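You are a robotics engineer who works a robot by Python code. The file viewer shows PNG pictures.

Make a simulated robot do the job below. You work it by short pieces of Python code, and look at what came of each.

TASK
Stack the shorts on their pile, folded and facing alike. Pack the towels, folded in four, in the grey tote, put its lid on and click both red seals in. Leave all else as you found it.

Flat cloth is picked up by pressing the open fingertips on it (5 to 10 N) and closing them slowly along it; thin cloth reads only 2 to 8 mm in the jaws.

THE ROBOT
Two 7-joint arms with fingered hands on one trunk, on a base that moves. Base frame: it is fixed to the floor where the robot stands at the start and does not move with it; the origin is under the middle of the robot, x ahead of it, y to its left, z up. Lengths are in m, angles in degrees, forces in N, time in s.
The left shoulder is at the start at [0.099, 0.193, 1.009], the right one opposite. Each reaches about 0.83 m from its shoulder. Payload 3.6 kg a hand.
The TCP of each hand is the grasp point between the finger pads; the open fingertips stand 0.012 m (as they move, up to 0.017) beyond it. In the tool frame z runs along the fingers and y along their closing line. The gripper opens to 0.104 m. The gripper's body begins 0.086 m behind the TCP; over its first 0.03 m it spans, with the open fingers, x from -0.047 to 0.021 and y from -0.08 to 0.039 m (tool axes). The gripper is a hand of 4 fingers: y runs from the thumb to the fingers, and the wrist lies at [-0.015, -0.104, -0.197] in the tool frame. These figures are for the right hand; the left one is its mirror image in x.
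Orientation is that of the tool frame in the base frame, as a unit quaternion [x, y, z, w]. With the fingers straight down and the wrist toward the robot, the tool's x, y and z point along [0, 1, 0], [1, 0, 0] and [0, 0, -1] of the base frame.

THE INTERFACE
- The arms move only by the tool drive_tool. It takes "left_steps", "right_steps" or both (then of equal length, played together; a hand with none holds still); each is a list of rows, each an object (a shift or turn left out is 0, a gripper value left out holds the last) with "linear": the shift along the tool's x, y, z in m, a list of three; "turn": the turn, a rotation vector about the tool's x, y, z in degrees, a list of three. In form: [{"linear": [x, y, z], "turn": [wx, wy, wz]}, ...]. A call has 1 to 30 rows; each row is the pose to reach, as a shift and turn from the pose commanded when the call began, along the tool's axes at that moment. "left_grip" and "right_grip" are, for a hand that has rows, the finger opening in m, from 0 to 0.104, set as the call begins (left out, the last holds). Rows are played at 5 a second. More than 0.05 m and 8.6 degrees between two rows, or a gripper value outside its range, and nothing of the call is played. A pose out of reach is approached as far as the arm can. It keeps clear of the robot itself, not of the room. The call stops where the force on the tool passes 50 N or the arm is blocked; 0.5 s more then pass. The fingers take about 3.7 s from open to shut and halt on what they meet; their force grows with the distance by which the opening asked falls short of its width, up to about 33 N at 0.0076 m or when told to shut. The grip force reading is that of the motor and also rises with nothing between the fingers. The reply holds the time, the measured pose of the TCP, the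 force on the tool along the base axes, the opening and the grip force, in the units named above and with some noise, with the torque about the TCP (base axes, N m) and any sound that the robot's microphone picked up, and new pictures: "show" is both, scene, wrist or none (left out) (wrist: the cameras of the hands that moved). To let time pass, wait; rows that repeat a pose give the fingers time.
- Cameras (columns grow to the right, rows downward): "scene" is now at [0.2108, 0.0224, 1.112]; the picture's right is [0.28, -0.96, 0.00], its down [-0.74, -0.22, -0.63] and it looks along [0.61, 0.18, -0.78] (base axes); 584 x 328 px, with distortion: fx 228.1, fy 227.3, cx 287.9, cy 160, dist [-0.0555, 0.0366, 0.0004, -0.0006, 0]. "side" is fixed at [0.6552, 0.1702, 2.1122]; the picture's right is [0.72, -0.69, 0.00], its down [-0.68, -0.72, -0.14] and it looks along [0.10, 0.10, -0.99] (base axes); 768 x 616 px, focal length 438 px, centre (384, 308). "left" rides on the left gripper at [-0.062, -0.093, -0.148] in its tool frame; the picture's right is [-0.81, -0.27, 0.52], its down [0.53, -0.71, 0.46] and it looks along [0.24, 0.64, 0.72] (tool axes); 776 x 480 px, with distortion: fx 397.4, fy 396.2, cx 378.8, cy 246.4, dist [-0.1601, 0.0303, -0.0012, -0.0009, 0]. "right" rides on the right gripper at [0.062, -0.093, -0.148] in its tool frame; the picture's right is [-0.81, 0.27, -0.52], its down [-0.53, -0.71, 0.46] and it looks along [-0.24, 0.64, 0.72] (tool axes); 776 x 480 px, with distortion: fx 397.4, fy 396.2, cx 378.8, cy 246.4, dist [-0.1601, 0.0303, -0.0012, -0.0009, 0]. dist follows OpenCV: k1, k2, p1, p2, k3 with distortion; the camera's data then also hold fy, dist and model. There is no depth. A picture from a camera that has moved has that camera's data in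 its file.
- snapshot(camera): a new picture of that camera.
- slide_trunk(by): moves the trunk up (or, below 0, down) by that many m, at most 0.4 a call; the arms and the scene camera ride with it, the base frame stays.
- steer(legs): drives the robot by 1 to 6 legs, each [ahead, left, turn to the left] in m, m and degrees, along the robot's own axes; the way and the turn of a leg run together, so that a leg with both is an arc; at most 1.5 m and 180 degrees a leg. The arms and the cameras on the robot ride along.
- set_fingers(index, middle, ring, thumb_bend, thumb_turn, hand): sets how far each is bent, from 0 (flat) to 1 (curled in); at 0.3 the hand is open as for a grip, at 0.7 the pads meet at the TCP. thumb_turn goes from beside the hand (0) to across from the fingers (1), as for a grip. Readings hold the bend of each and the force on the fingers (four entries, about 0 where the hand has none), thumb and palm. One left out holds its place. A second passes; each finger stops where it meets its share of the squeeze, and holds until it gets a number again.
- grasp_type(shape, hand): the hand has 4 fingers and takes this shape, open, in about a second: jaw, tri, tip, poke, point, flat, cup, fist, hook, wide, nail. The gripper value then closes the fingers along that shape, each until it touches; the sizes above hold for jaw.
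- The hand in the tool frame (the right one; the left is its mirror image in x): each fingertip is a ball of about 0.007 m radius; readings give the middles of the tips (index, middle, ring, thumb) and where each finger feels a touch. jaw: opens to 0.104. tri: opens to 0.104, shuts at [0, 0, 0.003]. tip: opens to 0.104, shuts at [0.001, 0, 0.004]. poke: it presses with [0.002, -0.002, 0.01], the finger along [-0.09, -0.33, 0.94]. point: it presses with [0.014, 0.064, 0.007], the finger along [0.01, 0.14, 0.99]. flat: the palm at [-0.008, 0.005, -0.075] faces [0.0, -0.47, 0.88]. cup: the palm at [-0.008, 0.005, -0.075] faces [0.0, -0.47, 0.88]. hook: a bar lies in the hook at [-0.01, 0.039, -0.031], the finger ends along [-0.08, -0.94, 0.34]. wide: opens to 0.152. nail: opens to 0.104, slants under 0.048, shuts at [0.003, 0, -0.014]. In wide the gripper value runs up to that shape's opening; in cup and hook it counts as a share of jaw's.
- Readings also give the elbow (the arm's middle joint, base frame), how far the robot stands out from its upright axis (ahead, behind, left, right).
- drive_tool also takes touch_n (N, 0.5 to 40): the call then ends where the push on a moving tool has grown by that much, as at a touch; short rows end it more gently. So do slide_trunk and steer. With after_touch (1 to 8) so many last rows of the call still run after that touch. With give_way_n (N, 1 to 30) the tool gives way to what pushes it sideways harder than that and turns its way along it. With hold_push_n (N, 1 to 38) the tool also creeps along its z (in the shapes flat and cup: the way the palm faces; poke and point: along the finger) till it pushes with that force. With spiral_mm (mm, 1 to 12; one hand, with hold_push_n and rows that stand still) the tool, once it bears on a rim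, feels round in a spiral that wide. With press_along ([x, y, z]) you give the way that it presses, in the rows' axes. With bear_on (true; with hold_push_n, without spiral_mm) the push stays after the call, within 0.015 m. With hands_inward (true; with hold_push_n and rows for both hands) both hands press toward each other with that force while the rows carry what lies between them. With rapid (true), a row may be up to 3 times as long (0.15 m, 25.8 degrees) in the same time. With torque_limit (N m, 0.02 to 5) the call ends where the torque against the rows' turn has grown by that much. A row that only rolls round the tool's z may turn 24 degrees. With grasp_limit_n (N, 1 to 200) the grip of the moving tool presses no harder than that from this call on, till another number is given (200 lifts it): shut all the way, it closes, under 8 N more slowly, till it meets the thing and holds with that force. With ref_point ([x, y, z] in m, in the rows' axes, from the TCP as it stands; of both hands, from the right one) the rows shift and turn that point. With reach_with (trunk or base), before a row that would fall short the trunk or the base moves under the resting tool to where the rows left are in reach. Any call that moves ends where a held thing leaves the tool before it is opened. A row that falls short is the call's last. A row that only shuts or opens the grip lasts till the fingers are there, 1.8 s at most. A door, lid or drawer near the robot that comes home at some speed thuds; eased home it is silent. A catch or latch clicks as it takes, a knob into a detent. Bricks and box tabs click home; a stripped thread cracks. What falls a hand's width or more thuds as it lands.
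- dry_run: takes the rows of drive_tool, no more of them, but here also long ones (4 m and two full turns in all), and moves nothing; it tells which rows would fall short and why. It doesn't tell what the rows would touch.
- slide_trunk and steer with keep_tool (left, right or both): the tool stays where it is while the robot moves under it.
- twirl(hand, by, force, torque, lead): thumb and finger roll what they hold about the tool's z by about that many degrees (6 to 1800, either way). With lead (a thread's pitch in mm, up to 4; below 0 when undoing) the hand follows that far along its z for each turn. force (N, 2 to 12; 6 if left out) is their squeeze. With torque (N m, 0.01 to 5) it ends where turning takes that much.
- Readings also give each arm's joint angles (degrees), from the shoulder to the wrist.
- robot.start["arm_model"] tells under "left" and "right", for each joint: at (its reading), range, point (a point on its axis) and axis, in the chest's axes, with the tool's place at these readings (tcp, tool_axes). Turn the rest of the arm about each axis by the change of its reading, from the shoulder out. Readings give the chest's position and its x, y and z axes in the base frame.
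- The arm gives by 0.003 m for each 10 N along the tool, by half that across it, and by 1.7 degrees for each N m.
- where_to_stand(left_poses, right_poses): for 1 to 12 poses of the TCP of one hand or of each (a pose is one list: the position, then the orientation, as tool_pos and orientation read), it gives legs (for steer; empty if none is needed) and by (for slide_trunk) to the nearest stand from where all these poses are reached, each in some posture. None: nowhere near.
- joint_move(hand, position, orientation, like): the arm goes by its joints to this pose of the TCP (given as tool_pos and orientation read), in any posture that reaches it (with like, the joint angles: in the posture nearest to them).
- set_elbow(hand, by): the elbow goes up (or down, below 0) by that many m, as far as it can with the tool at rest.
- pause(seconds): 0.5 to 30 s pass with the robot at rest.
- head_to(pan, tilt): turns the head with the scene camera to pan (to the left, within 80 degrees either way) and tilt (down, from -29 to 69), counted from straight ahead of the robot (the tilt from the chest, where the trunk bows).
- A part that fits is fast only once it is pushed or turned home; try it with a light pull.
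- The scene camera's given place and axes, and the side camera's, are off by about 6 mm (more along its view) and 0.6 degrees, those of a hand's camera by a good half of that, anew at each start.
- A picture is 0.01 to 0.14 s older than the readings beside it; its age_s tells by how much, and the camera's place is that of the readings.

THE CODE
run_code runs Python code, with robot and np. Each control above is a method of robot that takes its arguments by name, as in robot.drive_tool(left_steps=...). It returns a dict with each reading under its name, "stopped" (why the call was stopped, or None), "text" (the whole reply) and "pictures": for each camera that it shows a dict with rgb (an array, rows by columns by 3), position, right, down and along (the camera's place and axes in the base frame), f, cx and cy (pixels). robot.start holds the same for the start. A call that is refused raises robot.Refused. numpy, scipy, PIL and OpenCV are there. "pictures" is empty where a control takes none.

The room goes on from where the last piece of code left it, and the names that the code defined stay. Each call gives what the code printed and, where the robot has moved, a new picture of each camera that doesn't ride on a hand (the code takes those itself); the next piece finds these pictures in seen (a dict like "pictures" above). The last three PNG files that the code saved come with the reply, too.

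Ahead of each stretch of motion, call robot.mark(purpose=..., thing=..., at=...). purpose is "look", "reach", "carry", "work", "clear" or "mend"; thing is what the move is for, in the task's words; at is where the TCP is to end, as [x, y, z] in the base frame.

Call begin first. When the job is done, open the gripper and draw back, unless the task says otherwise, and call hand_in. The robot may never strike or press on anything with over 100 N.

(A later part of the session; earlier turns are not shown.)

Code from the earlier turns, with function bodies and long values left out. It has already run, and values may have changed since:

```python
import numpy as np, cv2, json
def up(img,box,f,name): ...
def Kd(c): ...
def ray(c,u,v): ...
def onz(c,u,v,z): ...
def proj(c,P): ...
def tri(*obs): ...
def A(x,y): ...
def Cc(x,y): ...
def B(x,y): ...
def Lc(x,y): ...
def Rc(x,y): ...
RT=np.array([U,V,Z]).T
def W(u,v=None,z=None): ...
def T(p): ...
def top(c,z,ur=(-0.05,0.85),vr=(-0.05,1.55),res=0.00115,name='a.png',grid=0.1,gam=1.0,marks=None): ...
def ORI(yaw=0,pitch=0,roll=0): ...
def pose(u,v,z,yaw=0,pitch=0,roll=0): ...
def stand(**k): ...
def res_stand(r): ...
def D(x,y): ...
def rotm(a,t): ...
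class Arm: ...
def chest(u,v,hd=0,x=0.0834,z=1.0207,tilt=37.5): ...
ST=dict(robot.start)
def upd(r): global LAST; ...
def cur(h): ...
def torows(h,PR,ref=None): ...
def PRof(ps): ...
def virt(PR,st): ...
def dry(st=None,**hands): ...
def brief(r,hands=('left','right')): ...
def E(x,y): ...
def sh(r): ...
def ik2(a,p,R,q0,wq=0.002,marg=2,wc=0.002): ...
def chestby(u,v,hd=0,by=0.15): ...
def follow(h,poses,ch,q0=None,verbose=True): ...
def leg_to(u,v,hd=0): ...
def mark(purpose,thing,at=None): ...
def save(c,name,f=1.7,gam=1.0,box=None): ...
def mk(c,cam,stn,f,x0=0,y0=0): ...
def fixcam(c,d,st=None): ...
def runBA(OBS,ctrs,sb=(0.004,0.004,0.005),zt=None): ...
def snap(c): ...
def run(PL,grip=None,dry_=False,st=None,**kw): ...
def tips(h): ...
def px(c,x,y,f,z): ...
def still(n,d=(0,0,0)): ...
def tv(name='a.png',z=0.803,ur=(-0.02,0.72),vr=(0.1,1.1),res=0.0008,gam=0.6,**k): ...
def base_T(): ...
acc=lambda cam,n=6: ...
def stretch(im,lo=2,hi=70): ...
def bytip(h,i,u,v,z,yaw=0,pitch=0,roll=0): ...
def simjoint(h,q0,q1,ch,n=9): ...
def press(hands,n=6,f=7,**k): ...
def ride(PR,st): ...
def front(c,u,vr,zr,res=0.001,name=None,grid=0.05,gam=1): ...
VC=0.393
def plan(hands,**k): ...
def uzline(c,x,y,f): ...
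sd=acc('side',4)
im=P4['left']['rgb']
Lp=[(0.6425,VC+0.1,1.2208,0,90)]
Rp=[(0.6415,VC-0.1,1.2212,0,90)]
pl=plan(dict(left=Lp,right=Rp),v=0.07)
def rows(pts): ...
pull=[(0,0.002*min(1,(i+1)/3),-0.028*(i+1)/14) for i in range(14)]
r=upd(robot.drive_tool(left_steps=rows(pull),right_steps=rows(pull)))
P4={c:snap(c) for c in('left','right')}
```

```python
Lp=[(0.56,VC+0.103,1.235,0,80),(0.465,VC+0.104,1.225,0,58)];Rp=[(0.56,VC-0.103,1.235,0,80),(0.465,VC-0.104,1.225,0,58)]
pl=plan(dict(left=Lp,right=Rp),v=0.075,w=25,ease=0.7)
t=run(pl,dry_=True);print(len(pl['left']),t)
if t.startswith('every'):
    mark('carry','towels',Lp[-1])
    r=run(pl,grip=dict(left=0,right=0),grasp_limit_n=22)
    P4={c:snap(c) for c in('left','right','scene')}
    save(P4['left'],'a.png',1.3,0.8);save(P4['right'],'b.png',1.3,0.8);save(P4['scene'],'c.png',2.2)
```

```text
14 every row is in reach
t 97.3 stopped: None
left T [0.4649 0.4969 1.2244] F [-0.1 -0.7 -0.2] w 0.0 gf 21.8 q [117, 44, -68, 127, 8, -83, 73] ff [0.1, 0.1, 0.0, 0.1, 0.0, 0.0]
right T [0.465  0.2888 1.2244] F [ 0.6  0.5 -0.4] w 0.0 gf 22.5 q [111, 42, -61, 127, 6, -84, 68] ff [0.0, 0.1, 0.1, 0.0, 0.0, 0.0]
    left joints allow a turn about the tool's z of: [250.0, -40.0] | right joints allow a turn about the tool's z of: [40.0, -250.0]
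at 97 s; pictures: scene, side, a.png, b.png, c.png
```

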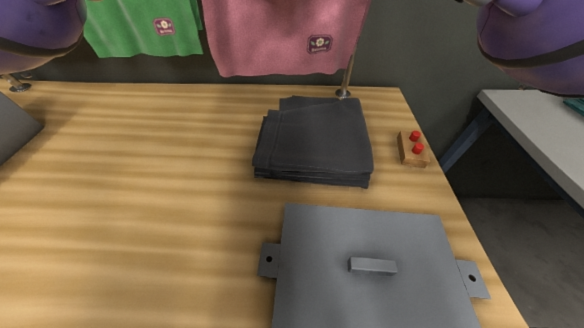

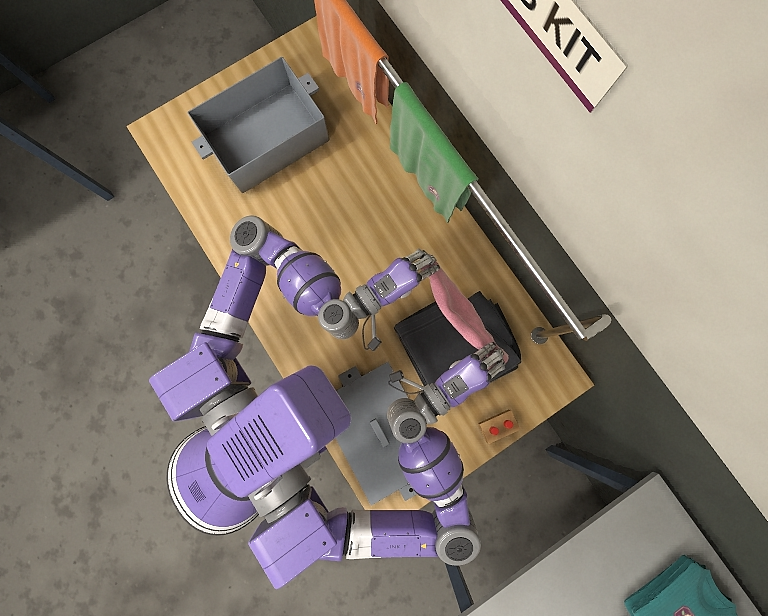

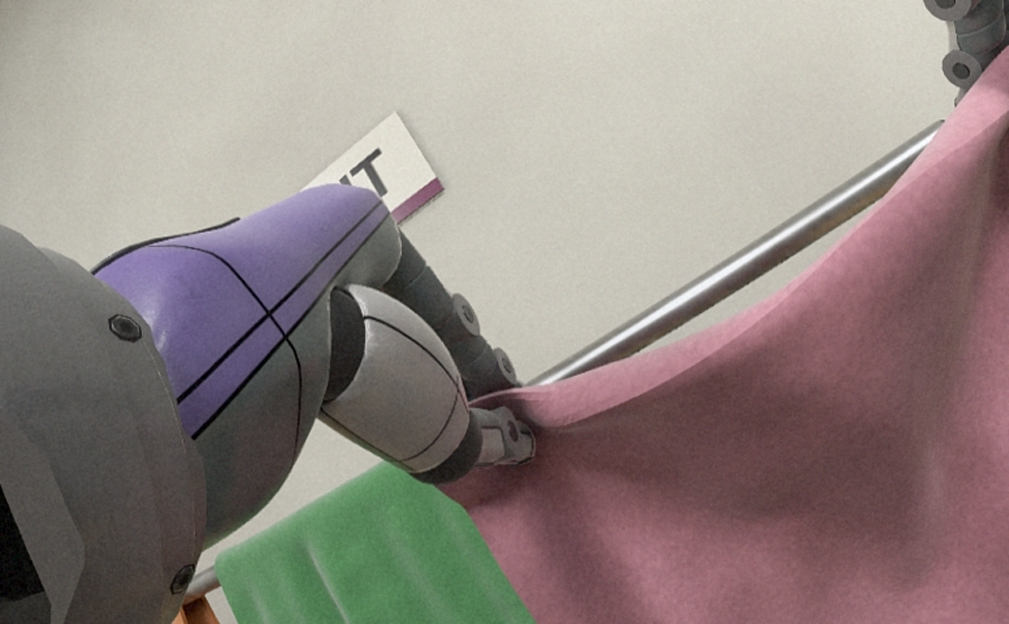

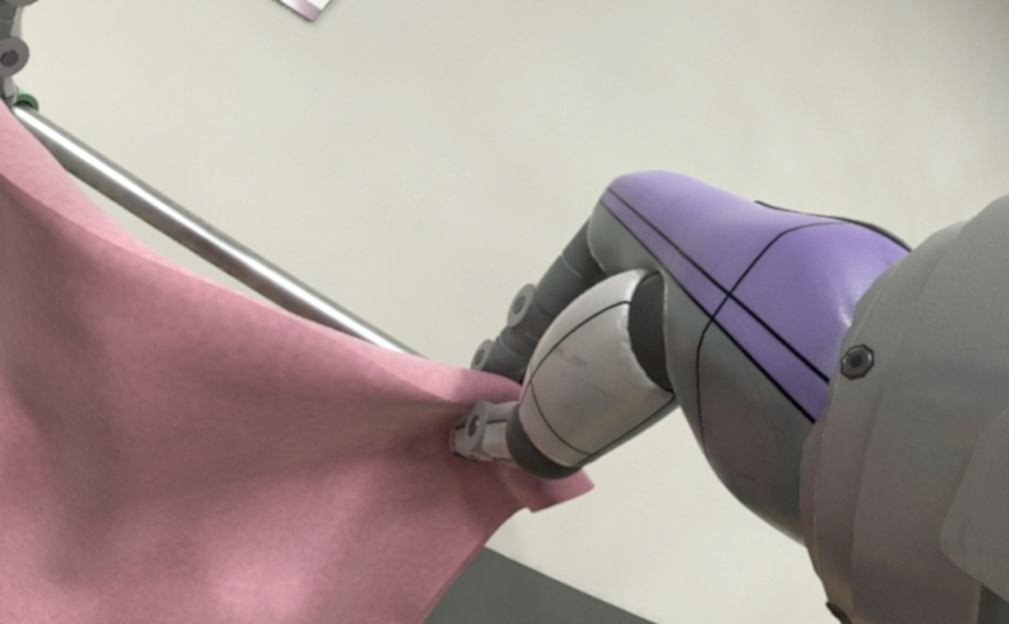

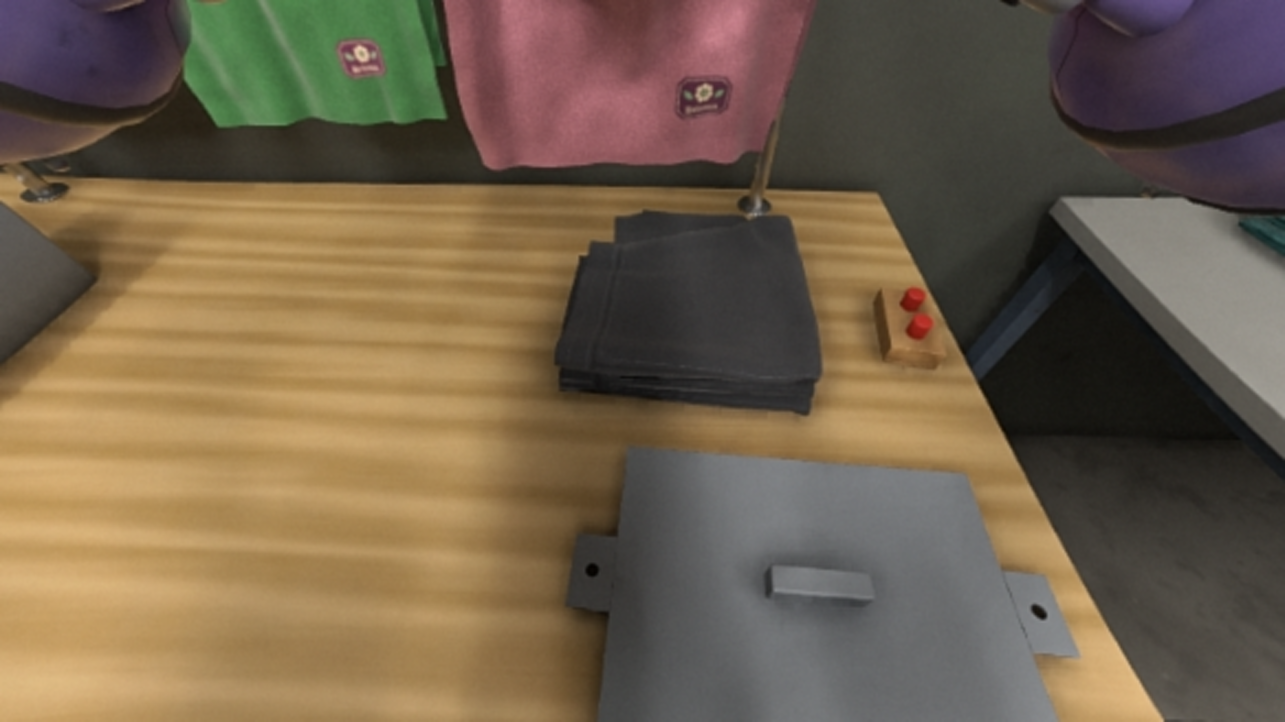

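```python
WV=0.73
mark('carry','towels',(0.31,WV+0.104,0.828))
r=upd(robot.steer(legs=[leg_to(-0.135,WV,0)]));brief(r);print(base_T())
def laypath(vc,uf=0.31,hw=0.104):
    wp=[(uf+0.22,1.14,46),(uf+0.245,1.06,38),(uf+0.205,1.005,34),(uf+0.105,0.925,28),(uf,0.83,22)]
    return dict(left=[(u,vc+hw,z,0,p) for u,z,p in wp],right=[(u,vc-hw,z,0,p) for u,z,p in wp])
pl=plan(laypath(WV),v=0.115,w=25);print(len(pl['left']),run(pl,dry_=True))
o=follow('left',pl['left'][::4]+pl['left'][-1:],chestby(*base_T()))
```

```text
t 100.8 stopped: None
left T [0.46   0.8392 1.2243] F [-0.5 -0.6  0. ] w 0.0 gf 21.9 q [117, 44, -68, 127, 8, -83, 73] ff [0.0, 0.0, 0.0, 0.1, 0.0, 0.1]
right T [0.4607 0.6312 1.2246] F [ 0.5  0.6 -0.3] w 0.0 gf 21.8 q [111, 42, -61, 127, 6, -84, 68] ff [0.0, 0.1, 0.0, 0.1, 0.0, 0.1]
[-0.13524992  0.73262251  0.27016253]
28 every row is in reach
l [0.47  0.838 1.216] err 0.000 0.0 [116, 43, -69, 125, 8, -82, 73] elbow [0.18 1.12 1.15] sw 0.330
l [0.509 0.835 1.174] err 0.000 0.0 [114, 41, -70, 116, 10, -76, 73] elbow [0.19 1.11 1.14] sw 0.368
l [0.544 0.834 1.108] err 0.000 0.0 [110, 38, -73, 107, 13, -71, 72] elbow [0.2  1.1  1.12] sw 0.405
l [0.531 0.834 1.021] err 0.000 0.0 [104, 39, -76, 107, 12, -70, 74] elbow [0.19 1.1  1.09] sw 0.404
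l [0.454 0.834 0.955] err 0.000 0.0 [96, 43, -79, 121, 7, -78, 80] elbow [0.16 1.12 1.06] sw 0.346
l [0.386 0.834 0.9  ] err 0.000 0.0 [88, 46, -83, 131, 1, -84, 85] elbow [0.14 1.13 1.03] sw 0.304
l [0.338 0.834 0.856] err 0.000 0.0 [81, 47, -86, 135, -6, -87, 88] elbow [0.12 1.14 1.01] sw 0.286
l [0.31  0.834 0.83 ] err 0.000 0.0 [76, 47, -88, 136, -11, -88, 89] elbow [0.11 1.14 0.99] sw 0.281
at 101 s; pictures: scene, side
```

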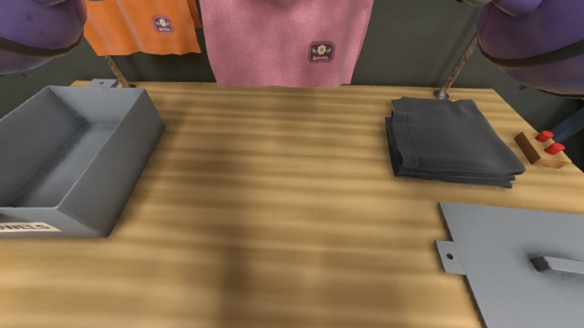

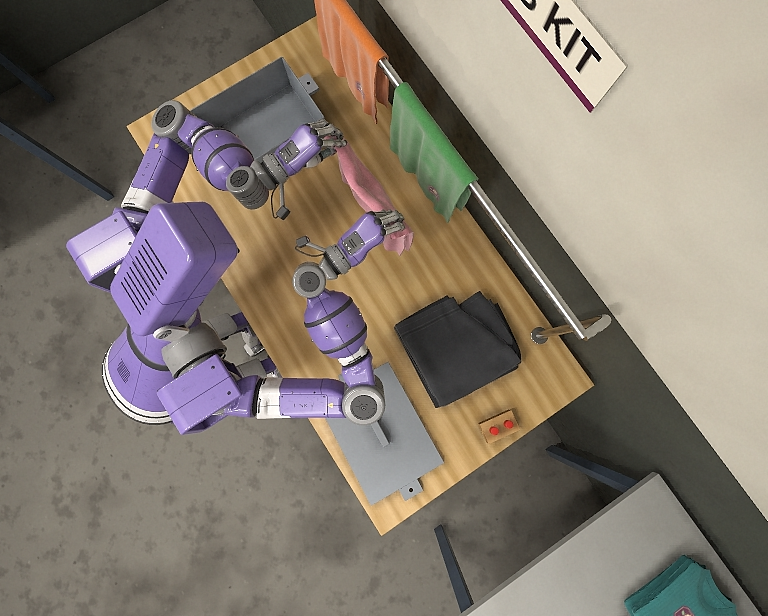

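```python
r=run(pl);print(T(ST['left_elbow']),T(ST['right_elbow']))
tv('a.png',ur=(0.2,0.72),vr=(0.45,1.05),res=0.0006,gam=1)
save(snap('scene'),'b.png',4,1,(140,60,440,260));save(snap('left'),'c.png',1.3)
```

```text
t 108.5 stopped: None
left T [0.3098 0.8335 0.8295] F [-0.1 -0.2  0.2] w 0.0 gf 21.7 q [79, 47, -91, 136, -10, -89, 90] ff [0.0, 0.0, 0.0, 0.1, 0.0, 0.0]
right T [0.31   0.6254 0.8303] F [ 0.9  0.6 -0.2] w 0.0 gf 22.1 q [70, 49, -82, 137, -12, -87, 85] ff [0.0, 0.1, 0.0, 0.0, 0.0, 0.1]
    left joints allow a turn about the tool's z of: [90.0, -80.0] | right joints allow a turn about the tool's z of: [80.0, -90.0]
[0.11248144 1.13578736 0.998     ] [0.09197769 0.32490784 0.982     ]
at 108 s; pictures: scene, side, a.png, b.png, c.png
```

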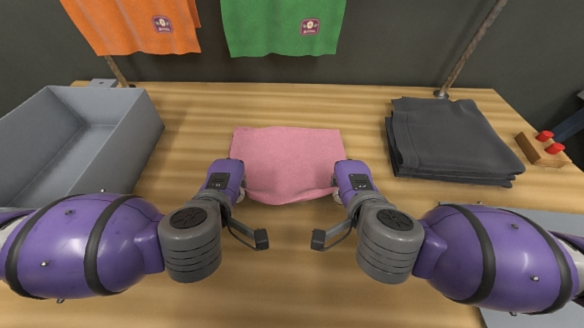

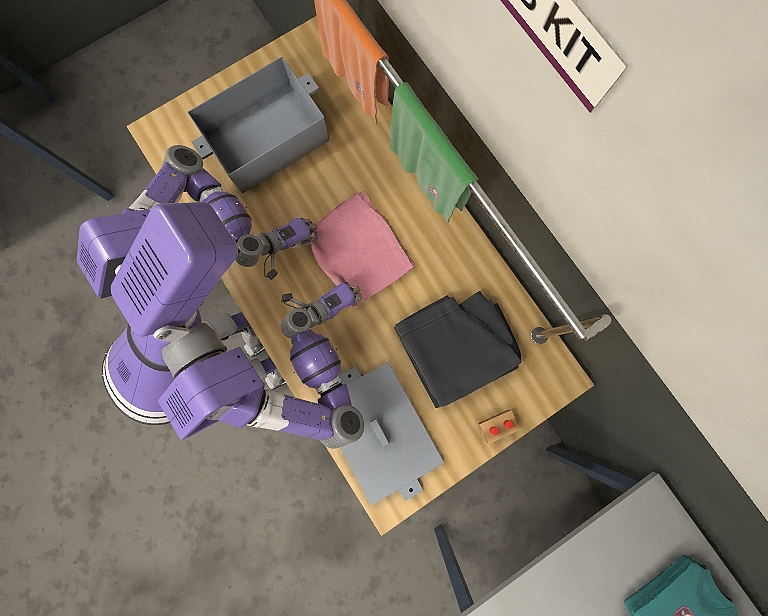

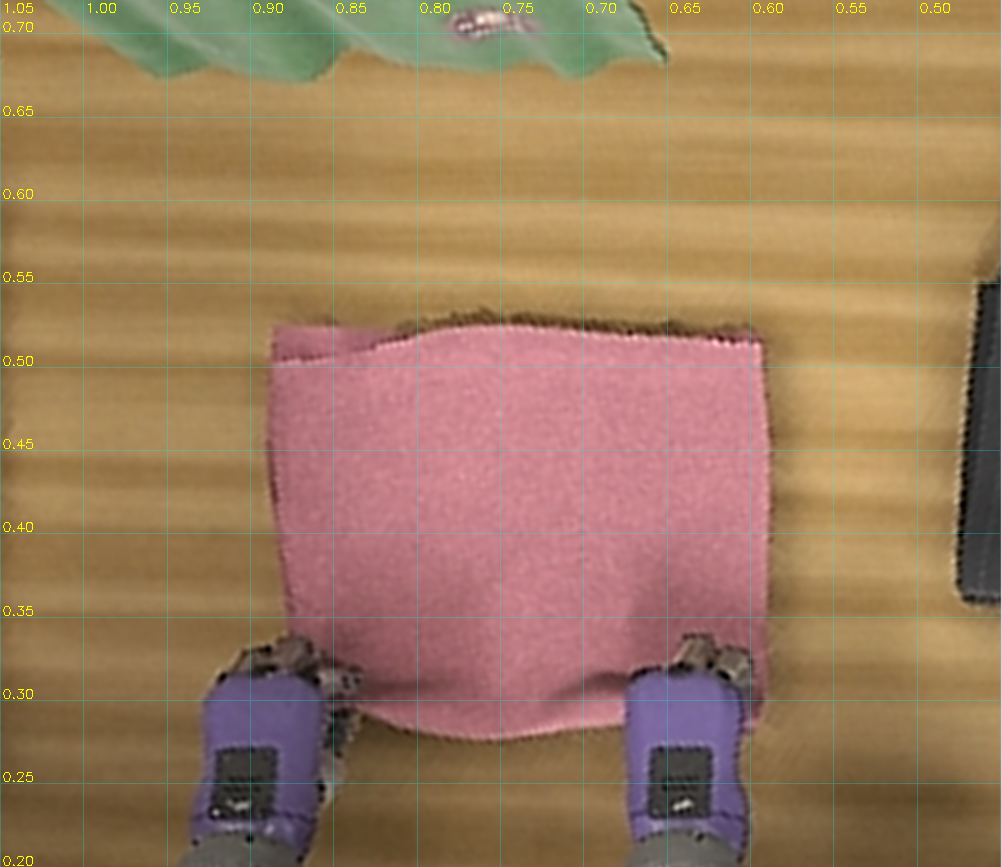

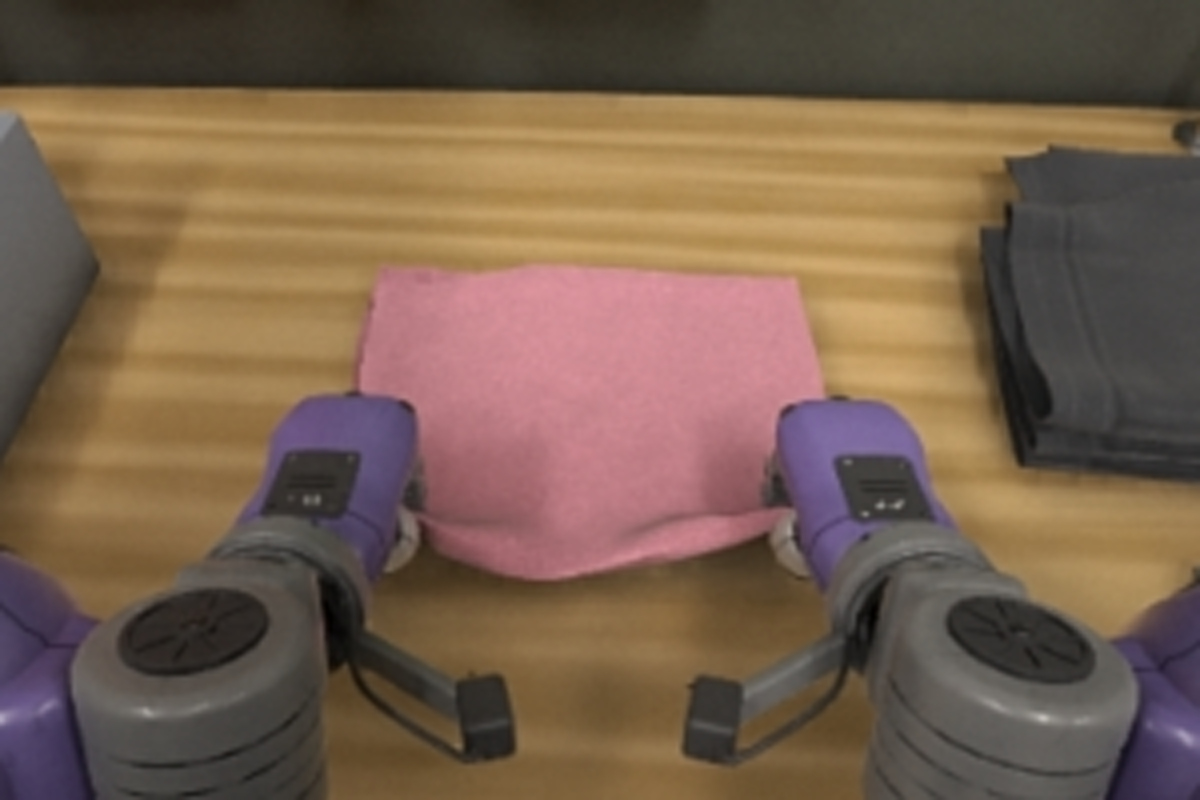

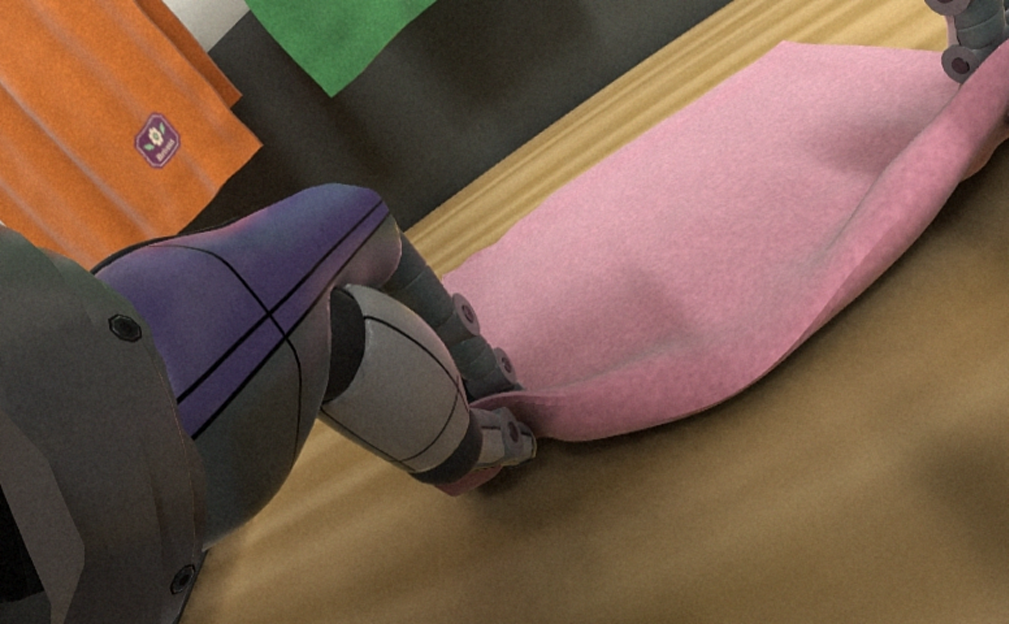

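```python
def release_and_turn(vc,uf=0.31,hw=0.104,vm=None,un=0.33,ufar=0.465):
    vm=vm or vc+0.006
    L=[(uf,vc+hw,0.835,0,21),(uf+0.012,vc+hw,0.875,-4,16),(0.42,vm+0.055,0.905,-48,6),(ufar,vm+0.002,0.865,-88,0,4)]
    R=[(uf,vc-hw,0.835,0,21),(uf+0.004,vc-hw,0.875,4,16),(0.32,vm-0.075,0.90,48,6),(un,vm-0.002,0.865,88,0,0)]
    a=plan(dict(left=L[:1],right=R[:1]),n=4,ease=0)
    b=plan(dict(left=L[1:],right=R[1:]),v=0.15,w=36,ease=0.3,starts={h:a[h][-1] for h in a})
    return {h:a[h]+b[h] for h in a}
pl=release_and_turn(WV);t=run(pl,dry_=True);print(len(pl['left']),t)
if t.startswith('every'):
    mark('reach','towels',(0.465,0.738,0.815))
    r=run(pl,grip=dict(left=0.055,right=0.055),grasp_limit_n=200);print(T(ST['left_elbow']),T(ST['right_elbow']))
    tv('a.png',ur=(0.2,0.72),vr=(0.45,1.05),res=0.0006,gam=1)
    sc=snap('scene');top(sc,0.808,(0.2,0.62),(0.5,1.0),0.0006,'b.png',0.05);save(snap('right'),'c.png',1.3)
```

```text
22 every row is in reach
t 113.4 stopped: None
left T [0.4655 0.7379 0.8662] F [-0.2  0.2  0. ] w 0.0553 gf 0.1 q [104, 22, -80, 64, 103, -61, -55] ff [0.0, 0.0, 0.1, 0.0, 0.0, 0.0]
right T [0.3298 0.7348 0.8646] F [0.8 0.5 0. ] w 0.0549 gf 0.0 q [100, 36, -81, 102, 90, -58, -28] ff [0.0, 0.1, 0.0, 0.0, 0.0, 0.0]
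    left joints allow a turn about the tool's z of: [30.0, -70.0] | right joints allow a turn about the tool's z of: [150.0, -90.0]
[0.22936411 1.0142372  1.079     ] [0.19585118 0.38079432 1.065     ]
at 113 s; pictures: scene, side, a.png, b.png, c.png
```

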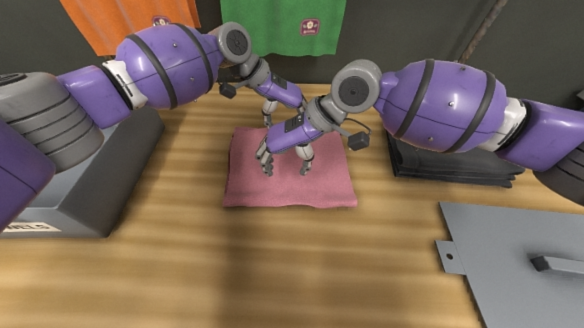

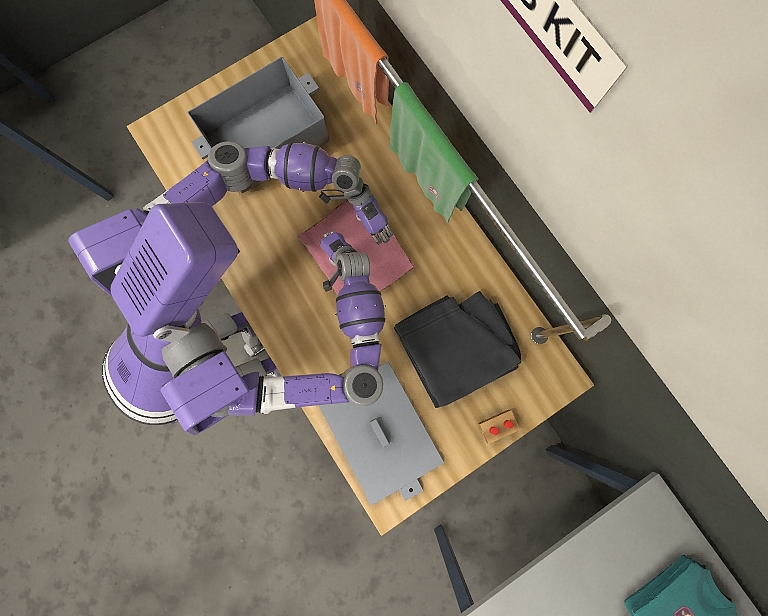

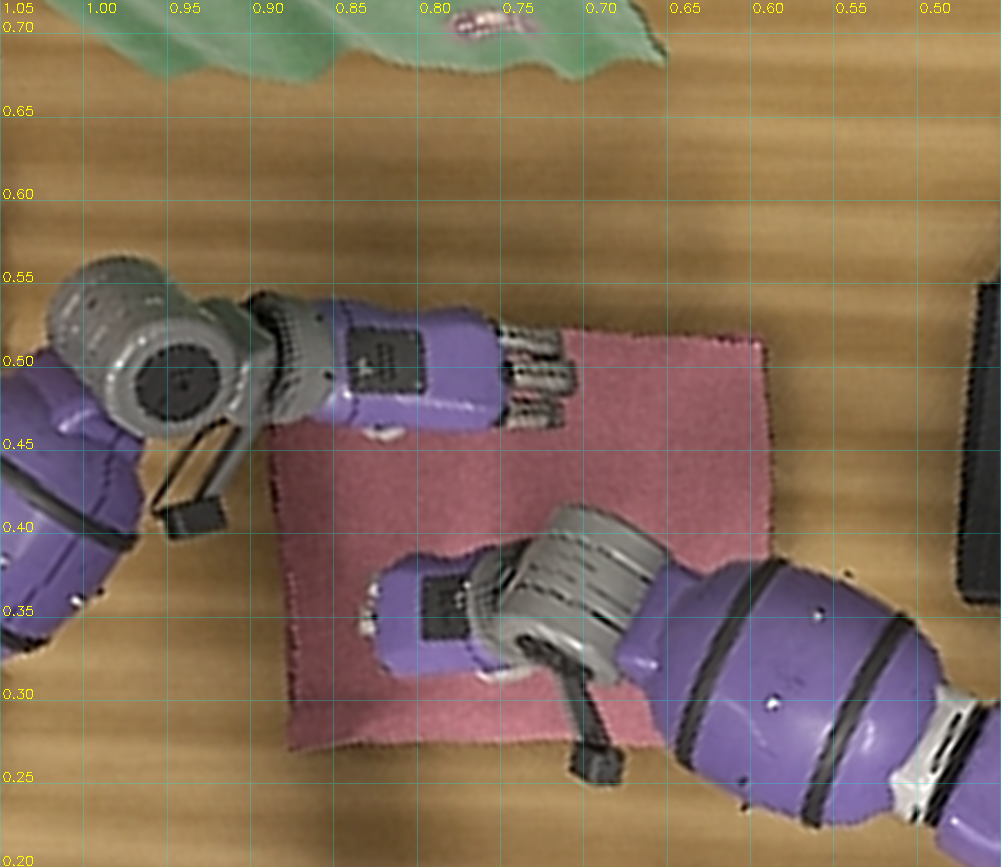

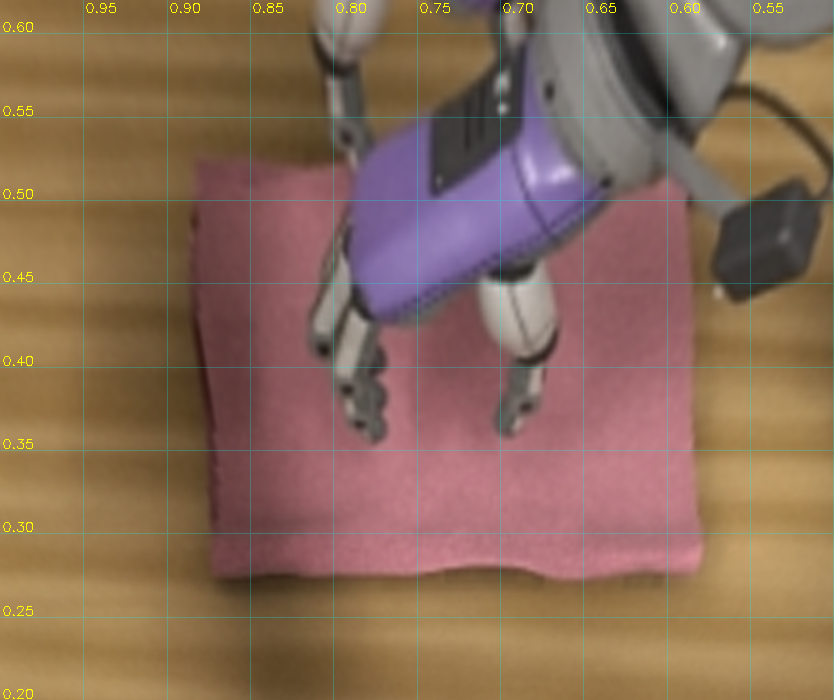

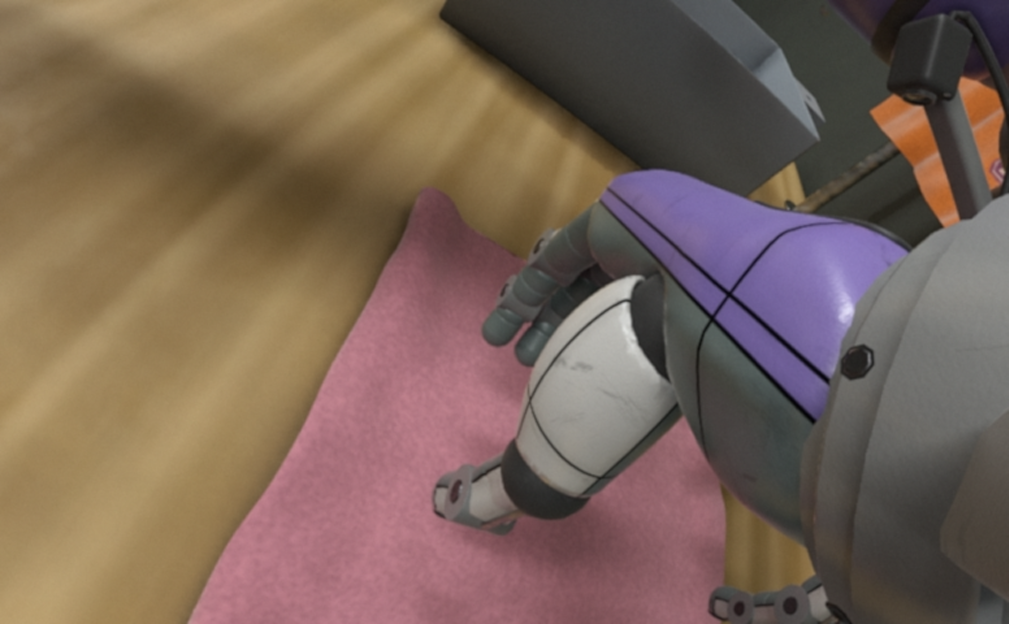

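```python
def pinch2(Lp,Rp):
    pl=plan(dict(left=[Lp],right=[Rp]),v=0.08);r=run(pl)
    mark('work','towels',(Lp[0],Lp[1],0.815))
    press(['left','right'],6);print(tips('left'),tips('right'))
    if min(ST['left_wrist_force'][2],ST['right_wrist_force'][2])>4:
        press(['left','right'],9,7,left_grip=0,right_grip=0)
    else: print('NOT PRESSED')
pinch2((0.463,0.738,0.821,-87.5,0,0),(0.325,0.7315,0.821,92.5,0,0))
tv('a.png',ur=(0.2,0.72),vr=(0.45,1.05),res=0.0006,gam=1)
save(snap('left'),'b.png',1.3);save(snap('right'),'c.png',1.3)
```

```text
t 114.7 stopped: None
left T [0.4622 0.7385 0.8206] F [-0.   0.2  0.4] w 0.0553 gf 0.1 q [101, 18, -80, 56, 105, -62, -60] ff [0.1, 0.0, 0.1, 0.0, 0.0, 0.0]
right T [0.3253 0.7314 0.8211] F [1.1 0.6 0.3] w 0.0549 gf 0.1 q [95, 35, -82, 99, 91, -55, -37] ff [0.0, 0.0, 0.0, 0.0, 0.1, 0.0]
    left joints allow a turn about the tool's z of: [20.0, -70.0] | right joints allow a turn about the tool's z of: [180.0, -100.0]
t 116.4 stopped: None
left T [0.4624 0.7382 0.8167] F [-0.1  0.5  6.9] w 0.0551 gf 0.1 q [100, 17, -80, 55, 105, -61, -61] ff [0.0, 0.1, 0.0, 0.1, 0.0, 0.1]
right T [0.3255 0.7316 0.817 ] F [0.9 0.2 7.4] w 0.0551 gf 0.0 q [94, 35, -82, 98, 90, -55, -37] ff [0.1, 0.0, 0.1, 0.1, 0.0, 0.0]
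    left joints allow a turn about the tool's z of: [20.0, -70.0] | right joints allow a turn about the tool's z of: [120.0, -100.0]
[[0.4582 0.7025 0.8121]
 [0.4751 0.7046 0.8122]
 [0.4905 0.7048 0.817 ]
 [0.4608 0.7753 0.8137]] [[0.3179 0.766  0.8122]
 [0.3349 0.7675 0.8136]
 [0.352  0.768  0.8171]
 [0.3274 0.6958 0.8133]]
t 121.2 stopped: None
left T [0.4622 0.7375 0.8177] F [-2.6 -0.6  7.1] w 0.0 gf 33.6 q [101, 17, -80, 55, 105, -62, -61] ff [0.0, 0.0, 0.0, 0.0, 0.0, 0.0]
right T [0.3256 0.732  0.8192] F [1.2 1.2 7.5] w 0.0 gf 33.2 q [94, 35, -82, 98, 90, -55, -37] ff [0.0, 0.1, 0.0, 0.1, 0.0, 0.0]
    left joints allow a turn about the tool's z of: [20.0, -70.0] | right joints allow a turn about the tool's z of: [120.0, -100.0]
at 121 s; pictures: scene, side, a.png, b.png, c.png
```

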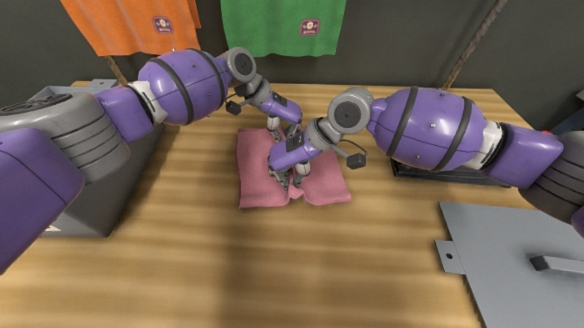

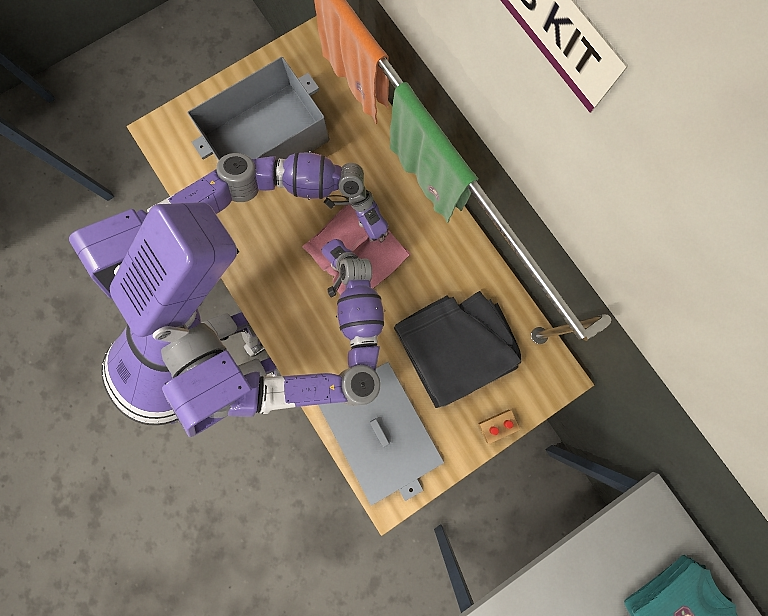

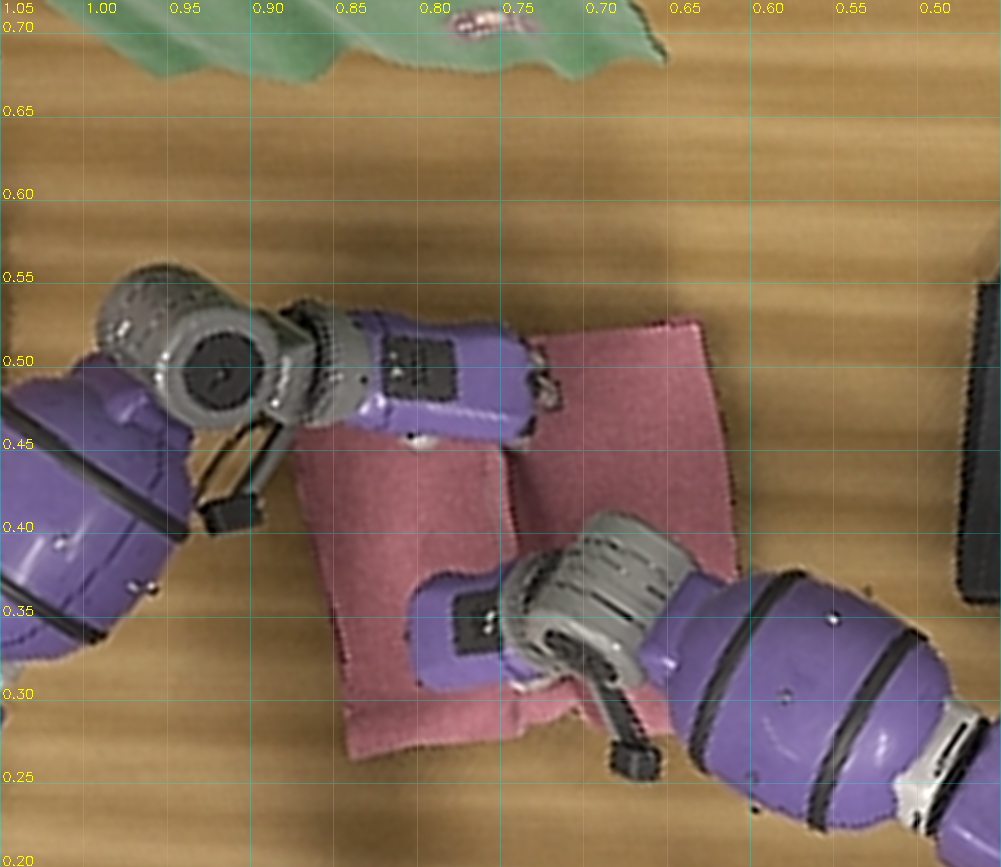

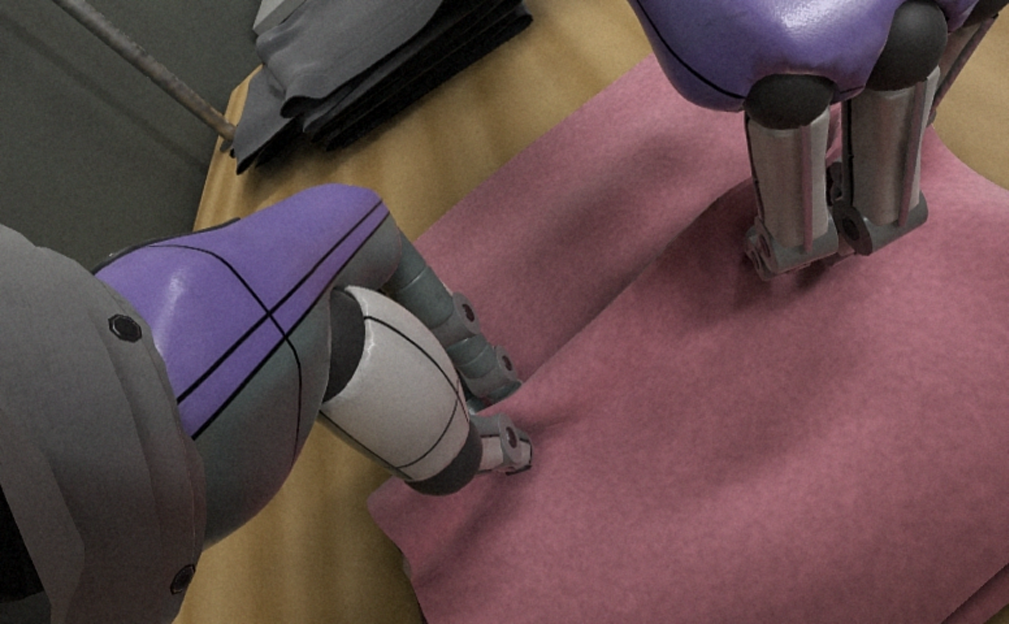

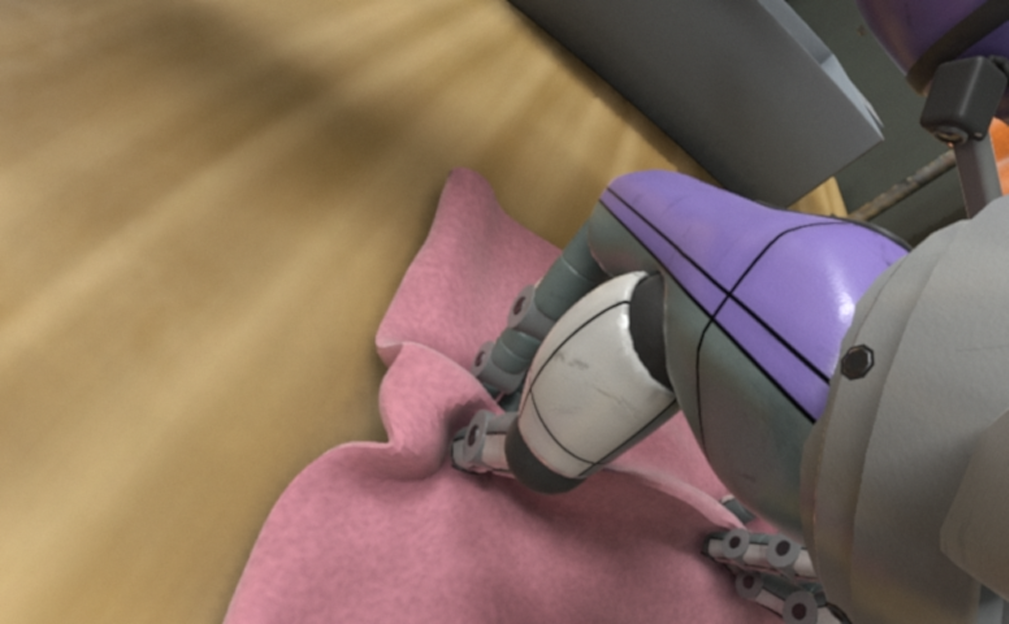

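```python
def lift2(z=1.085,dv=0.02):
    pl_,pr_=T(cur('left')[0]),T(cur('right')[0]);d=np.linalg.norm((pl_-pr_)[:2]);vm=(pl_[1]+pr_[1])/2+dv
    Lp=[(pl_[0],pl_[1],0.88,-88),(0.366+d/2,vm,z,-90)];Rp=[(pr_[0],pr_[1],0.88,92),(0.366-d/2,vm,z,90)]
    pl=plan(dict(left=Lp,right=Rp),v=0.13);t=run(pl,dry_=True);print(len(pl['left']),t)
    if t.startswith('every'):
        mark('carry','towels',Lp[-1]);run(pl)
lift2()
save(snap('left'),'a.png',1.3);save(snap('right'),'b.png',1.3);save(snap('scene'),'c.png',4,1,(140,0,440,220))
```

```text
13 every row is in reach
t 124.2 stopped: None
left T [0.4357 0.7541 1.0811] F [-1.5  0.  -0.5] w 0.0 gf 33.2 q [125, 23, -74, 67, 113, -82, -44] ff [0.0, 0.1, 0.0, 0.1, 0.0, 0.0]
right T [0.2987 0.7553 1.0811] F [ 2.   0.9 -0.5] w 0.0 gf 33.2 q [122, 32, -69, 105, 107, -75, -14] ff [0.1, 0.0, 0.0, 0.0, 0.0, 0.1]
    left joints allow a turn about the tool's z of: [40.0, -70.0] | right joints allow a turn about the tool's z of: [150.0, -100.0]
at 125 s; pictures: scene, side, a.png, b.png, c.png
```

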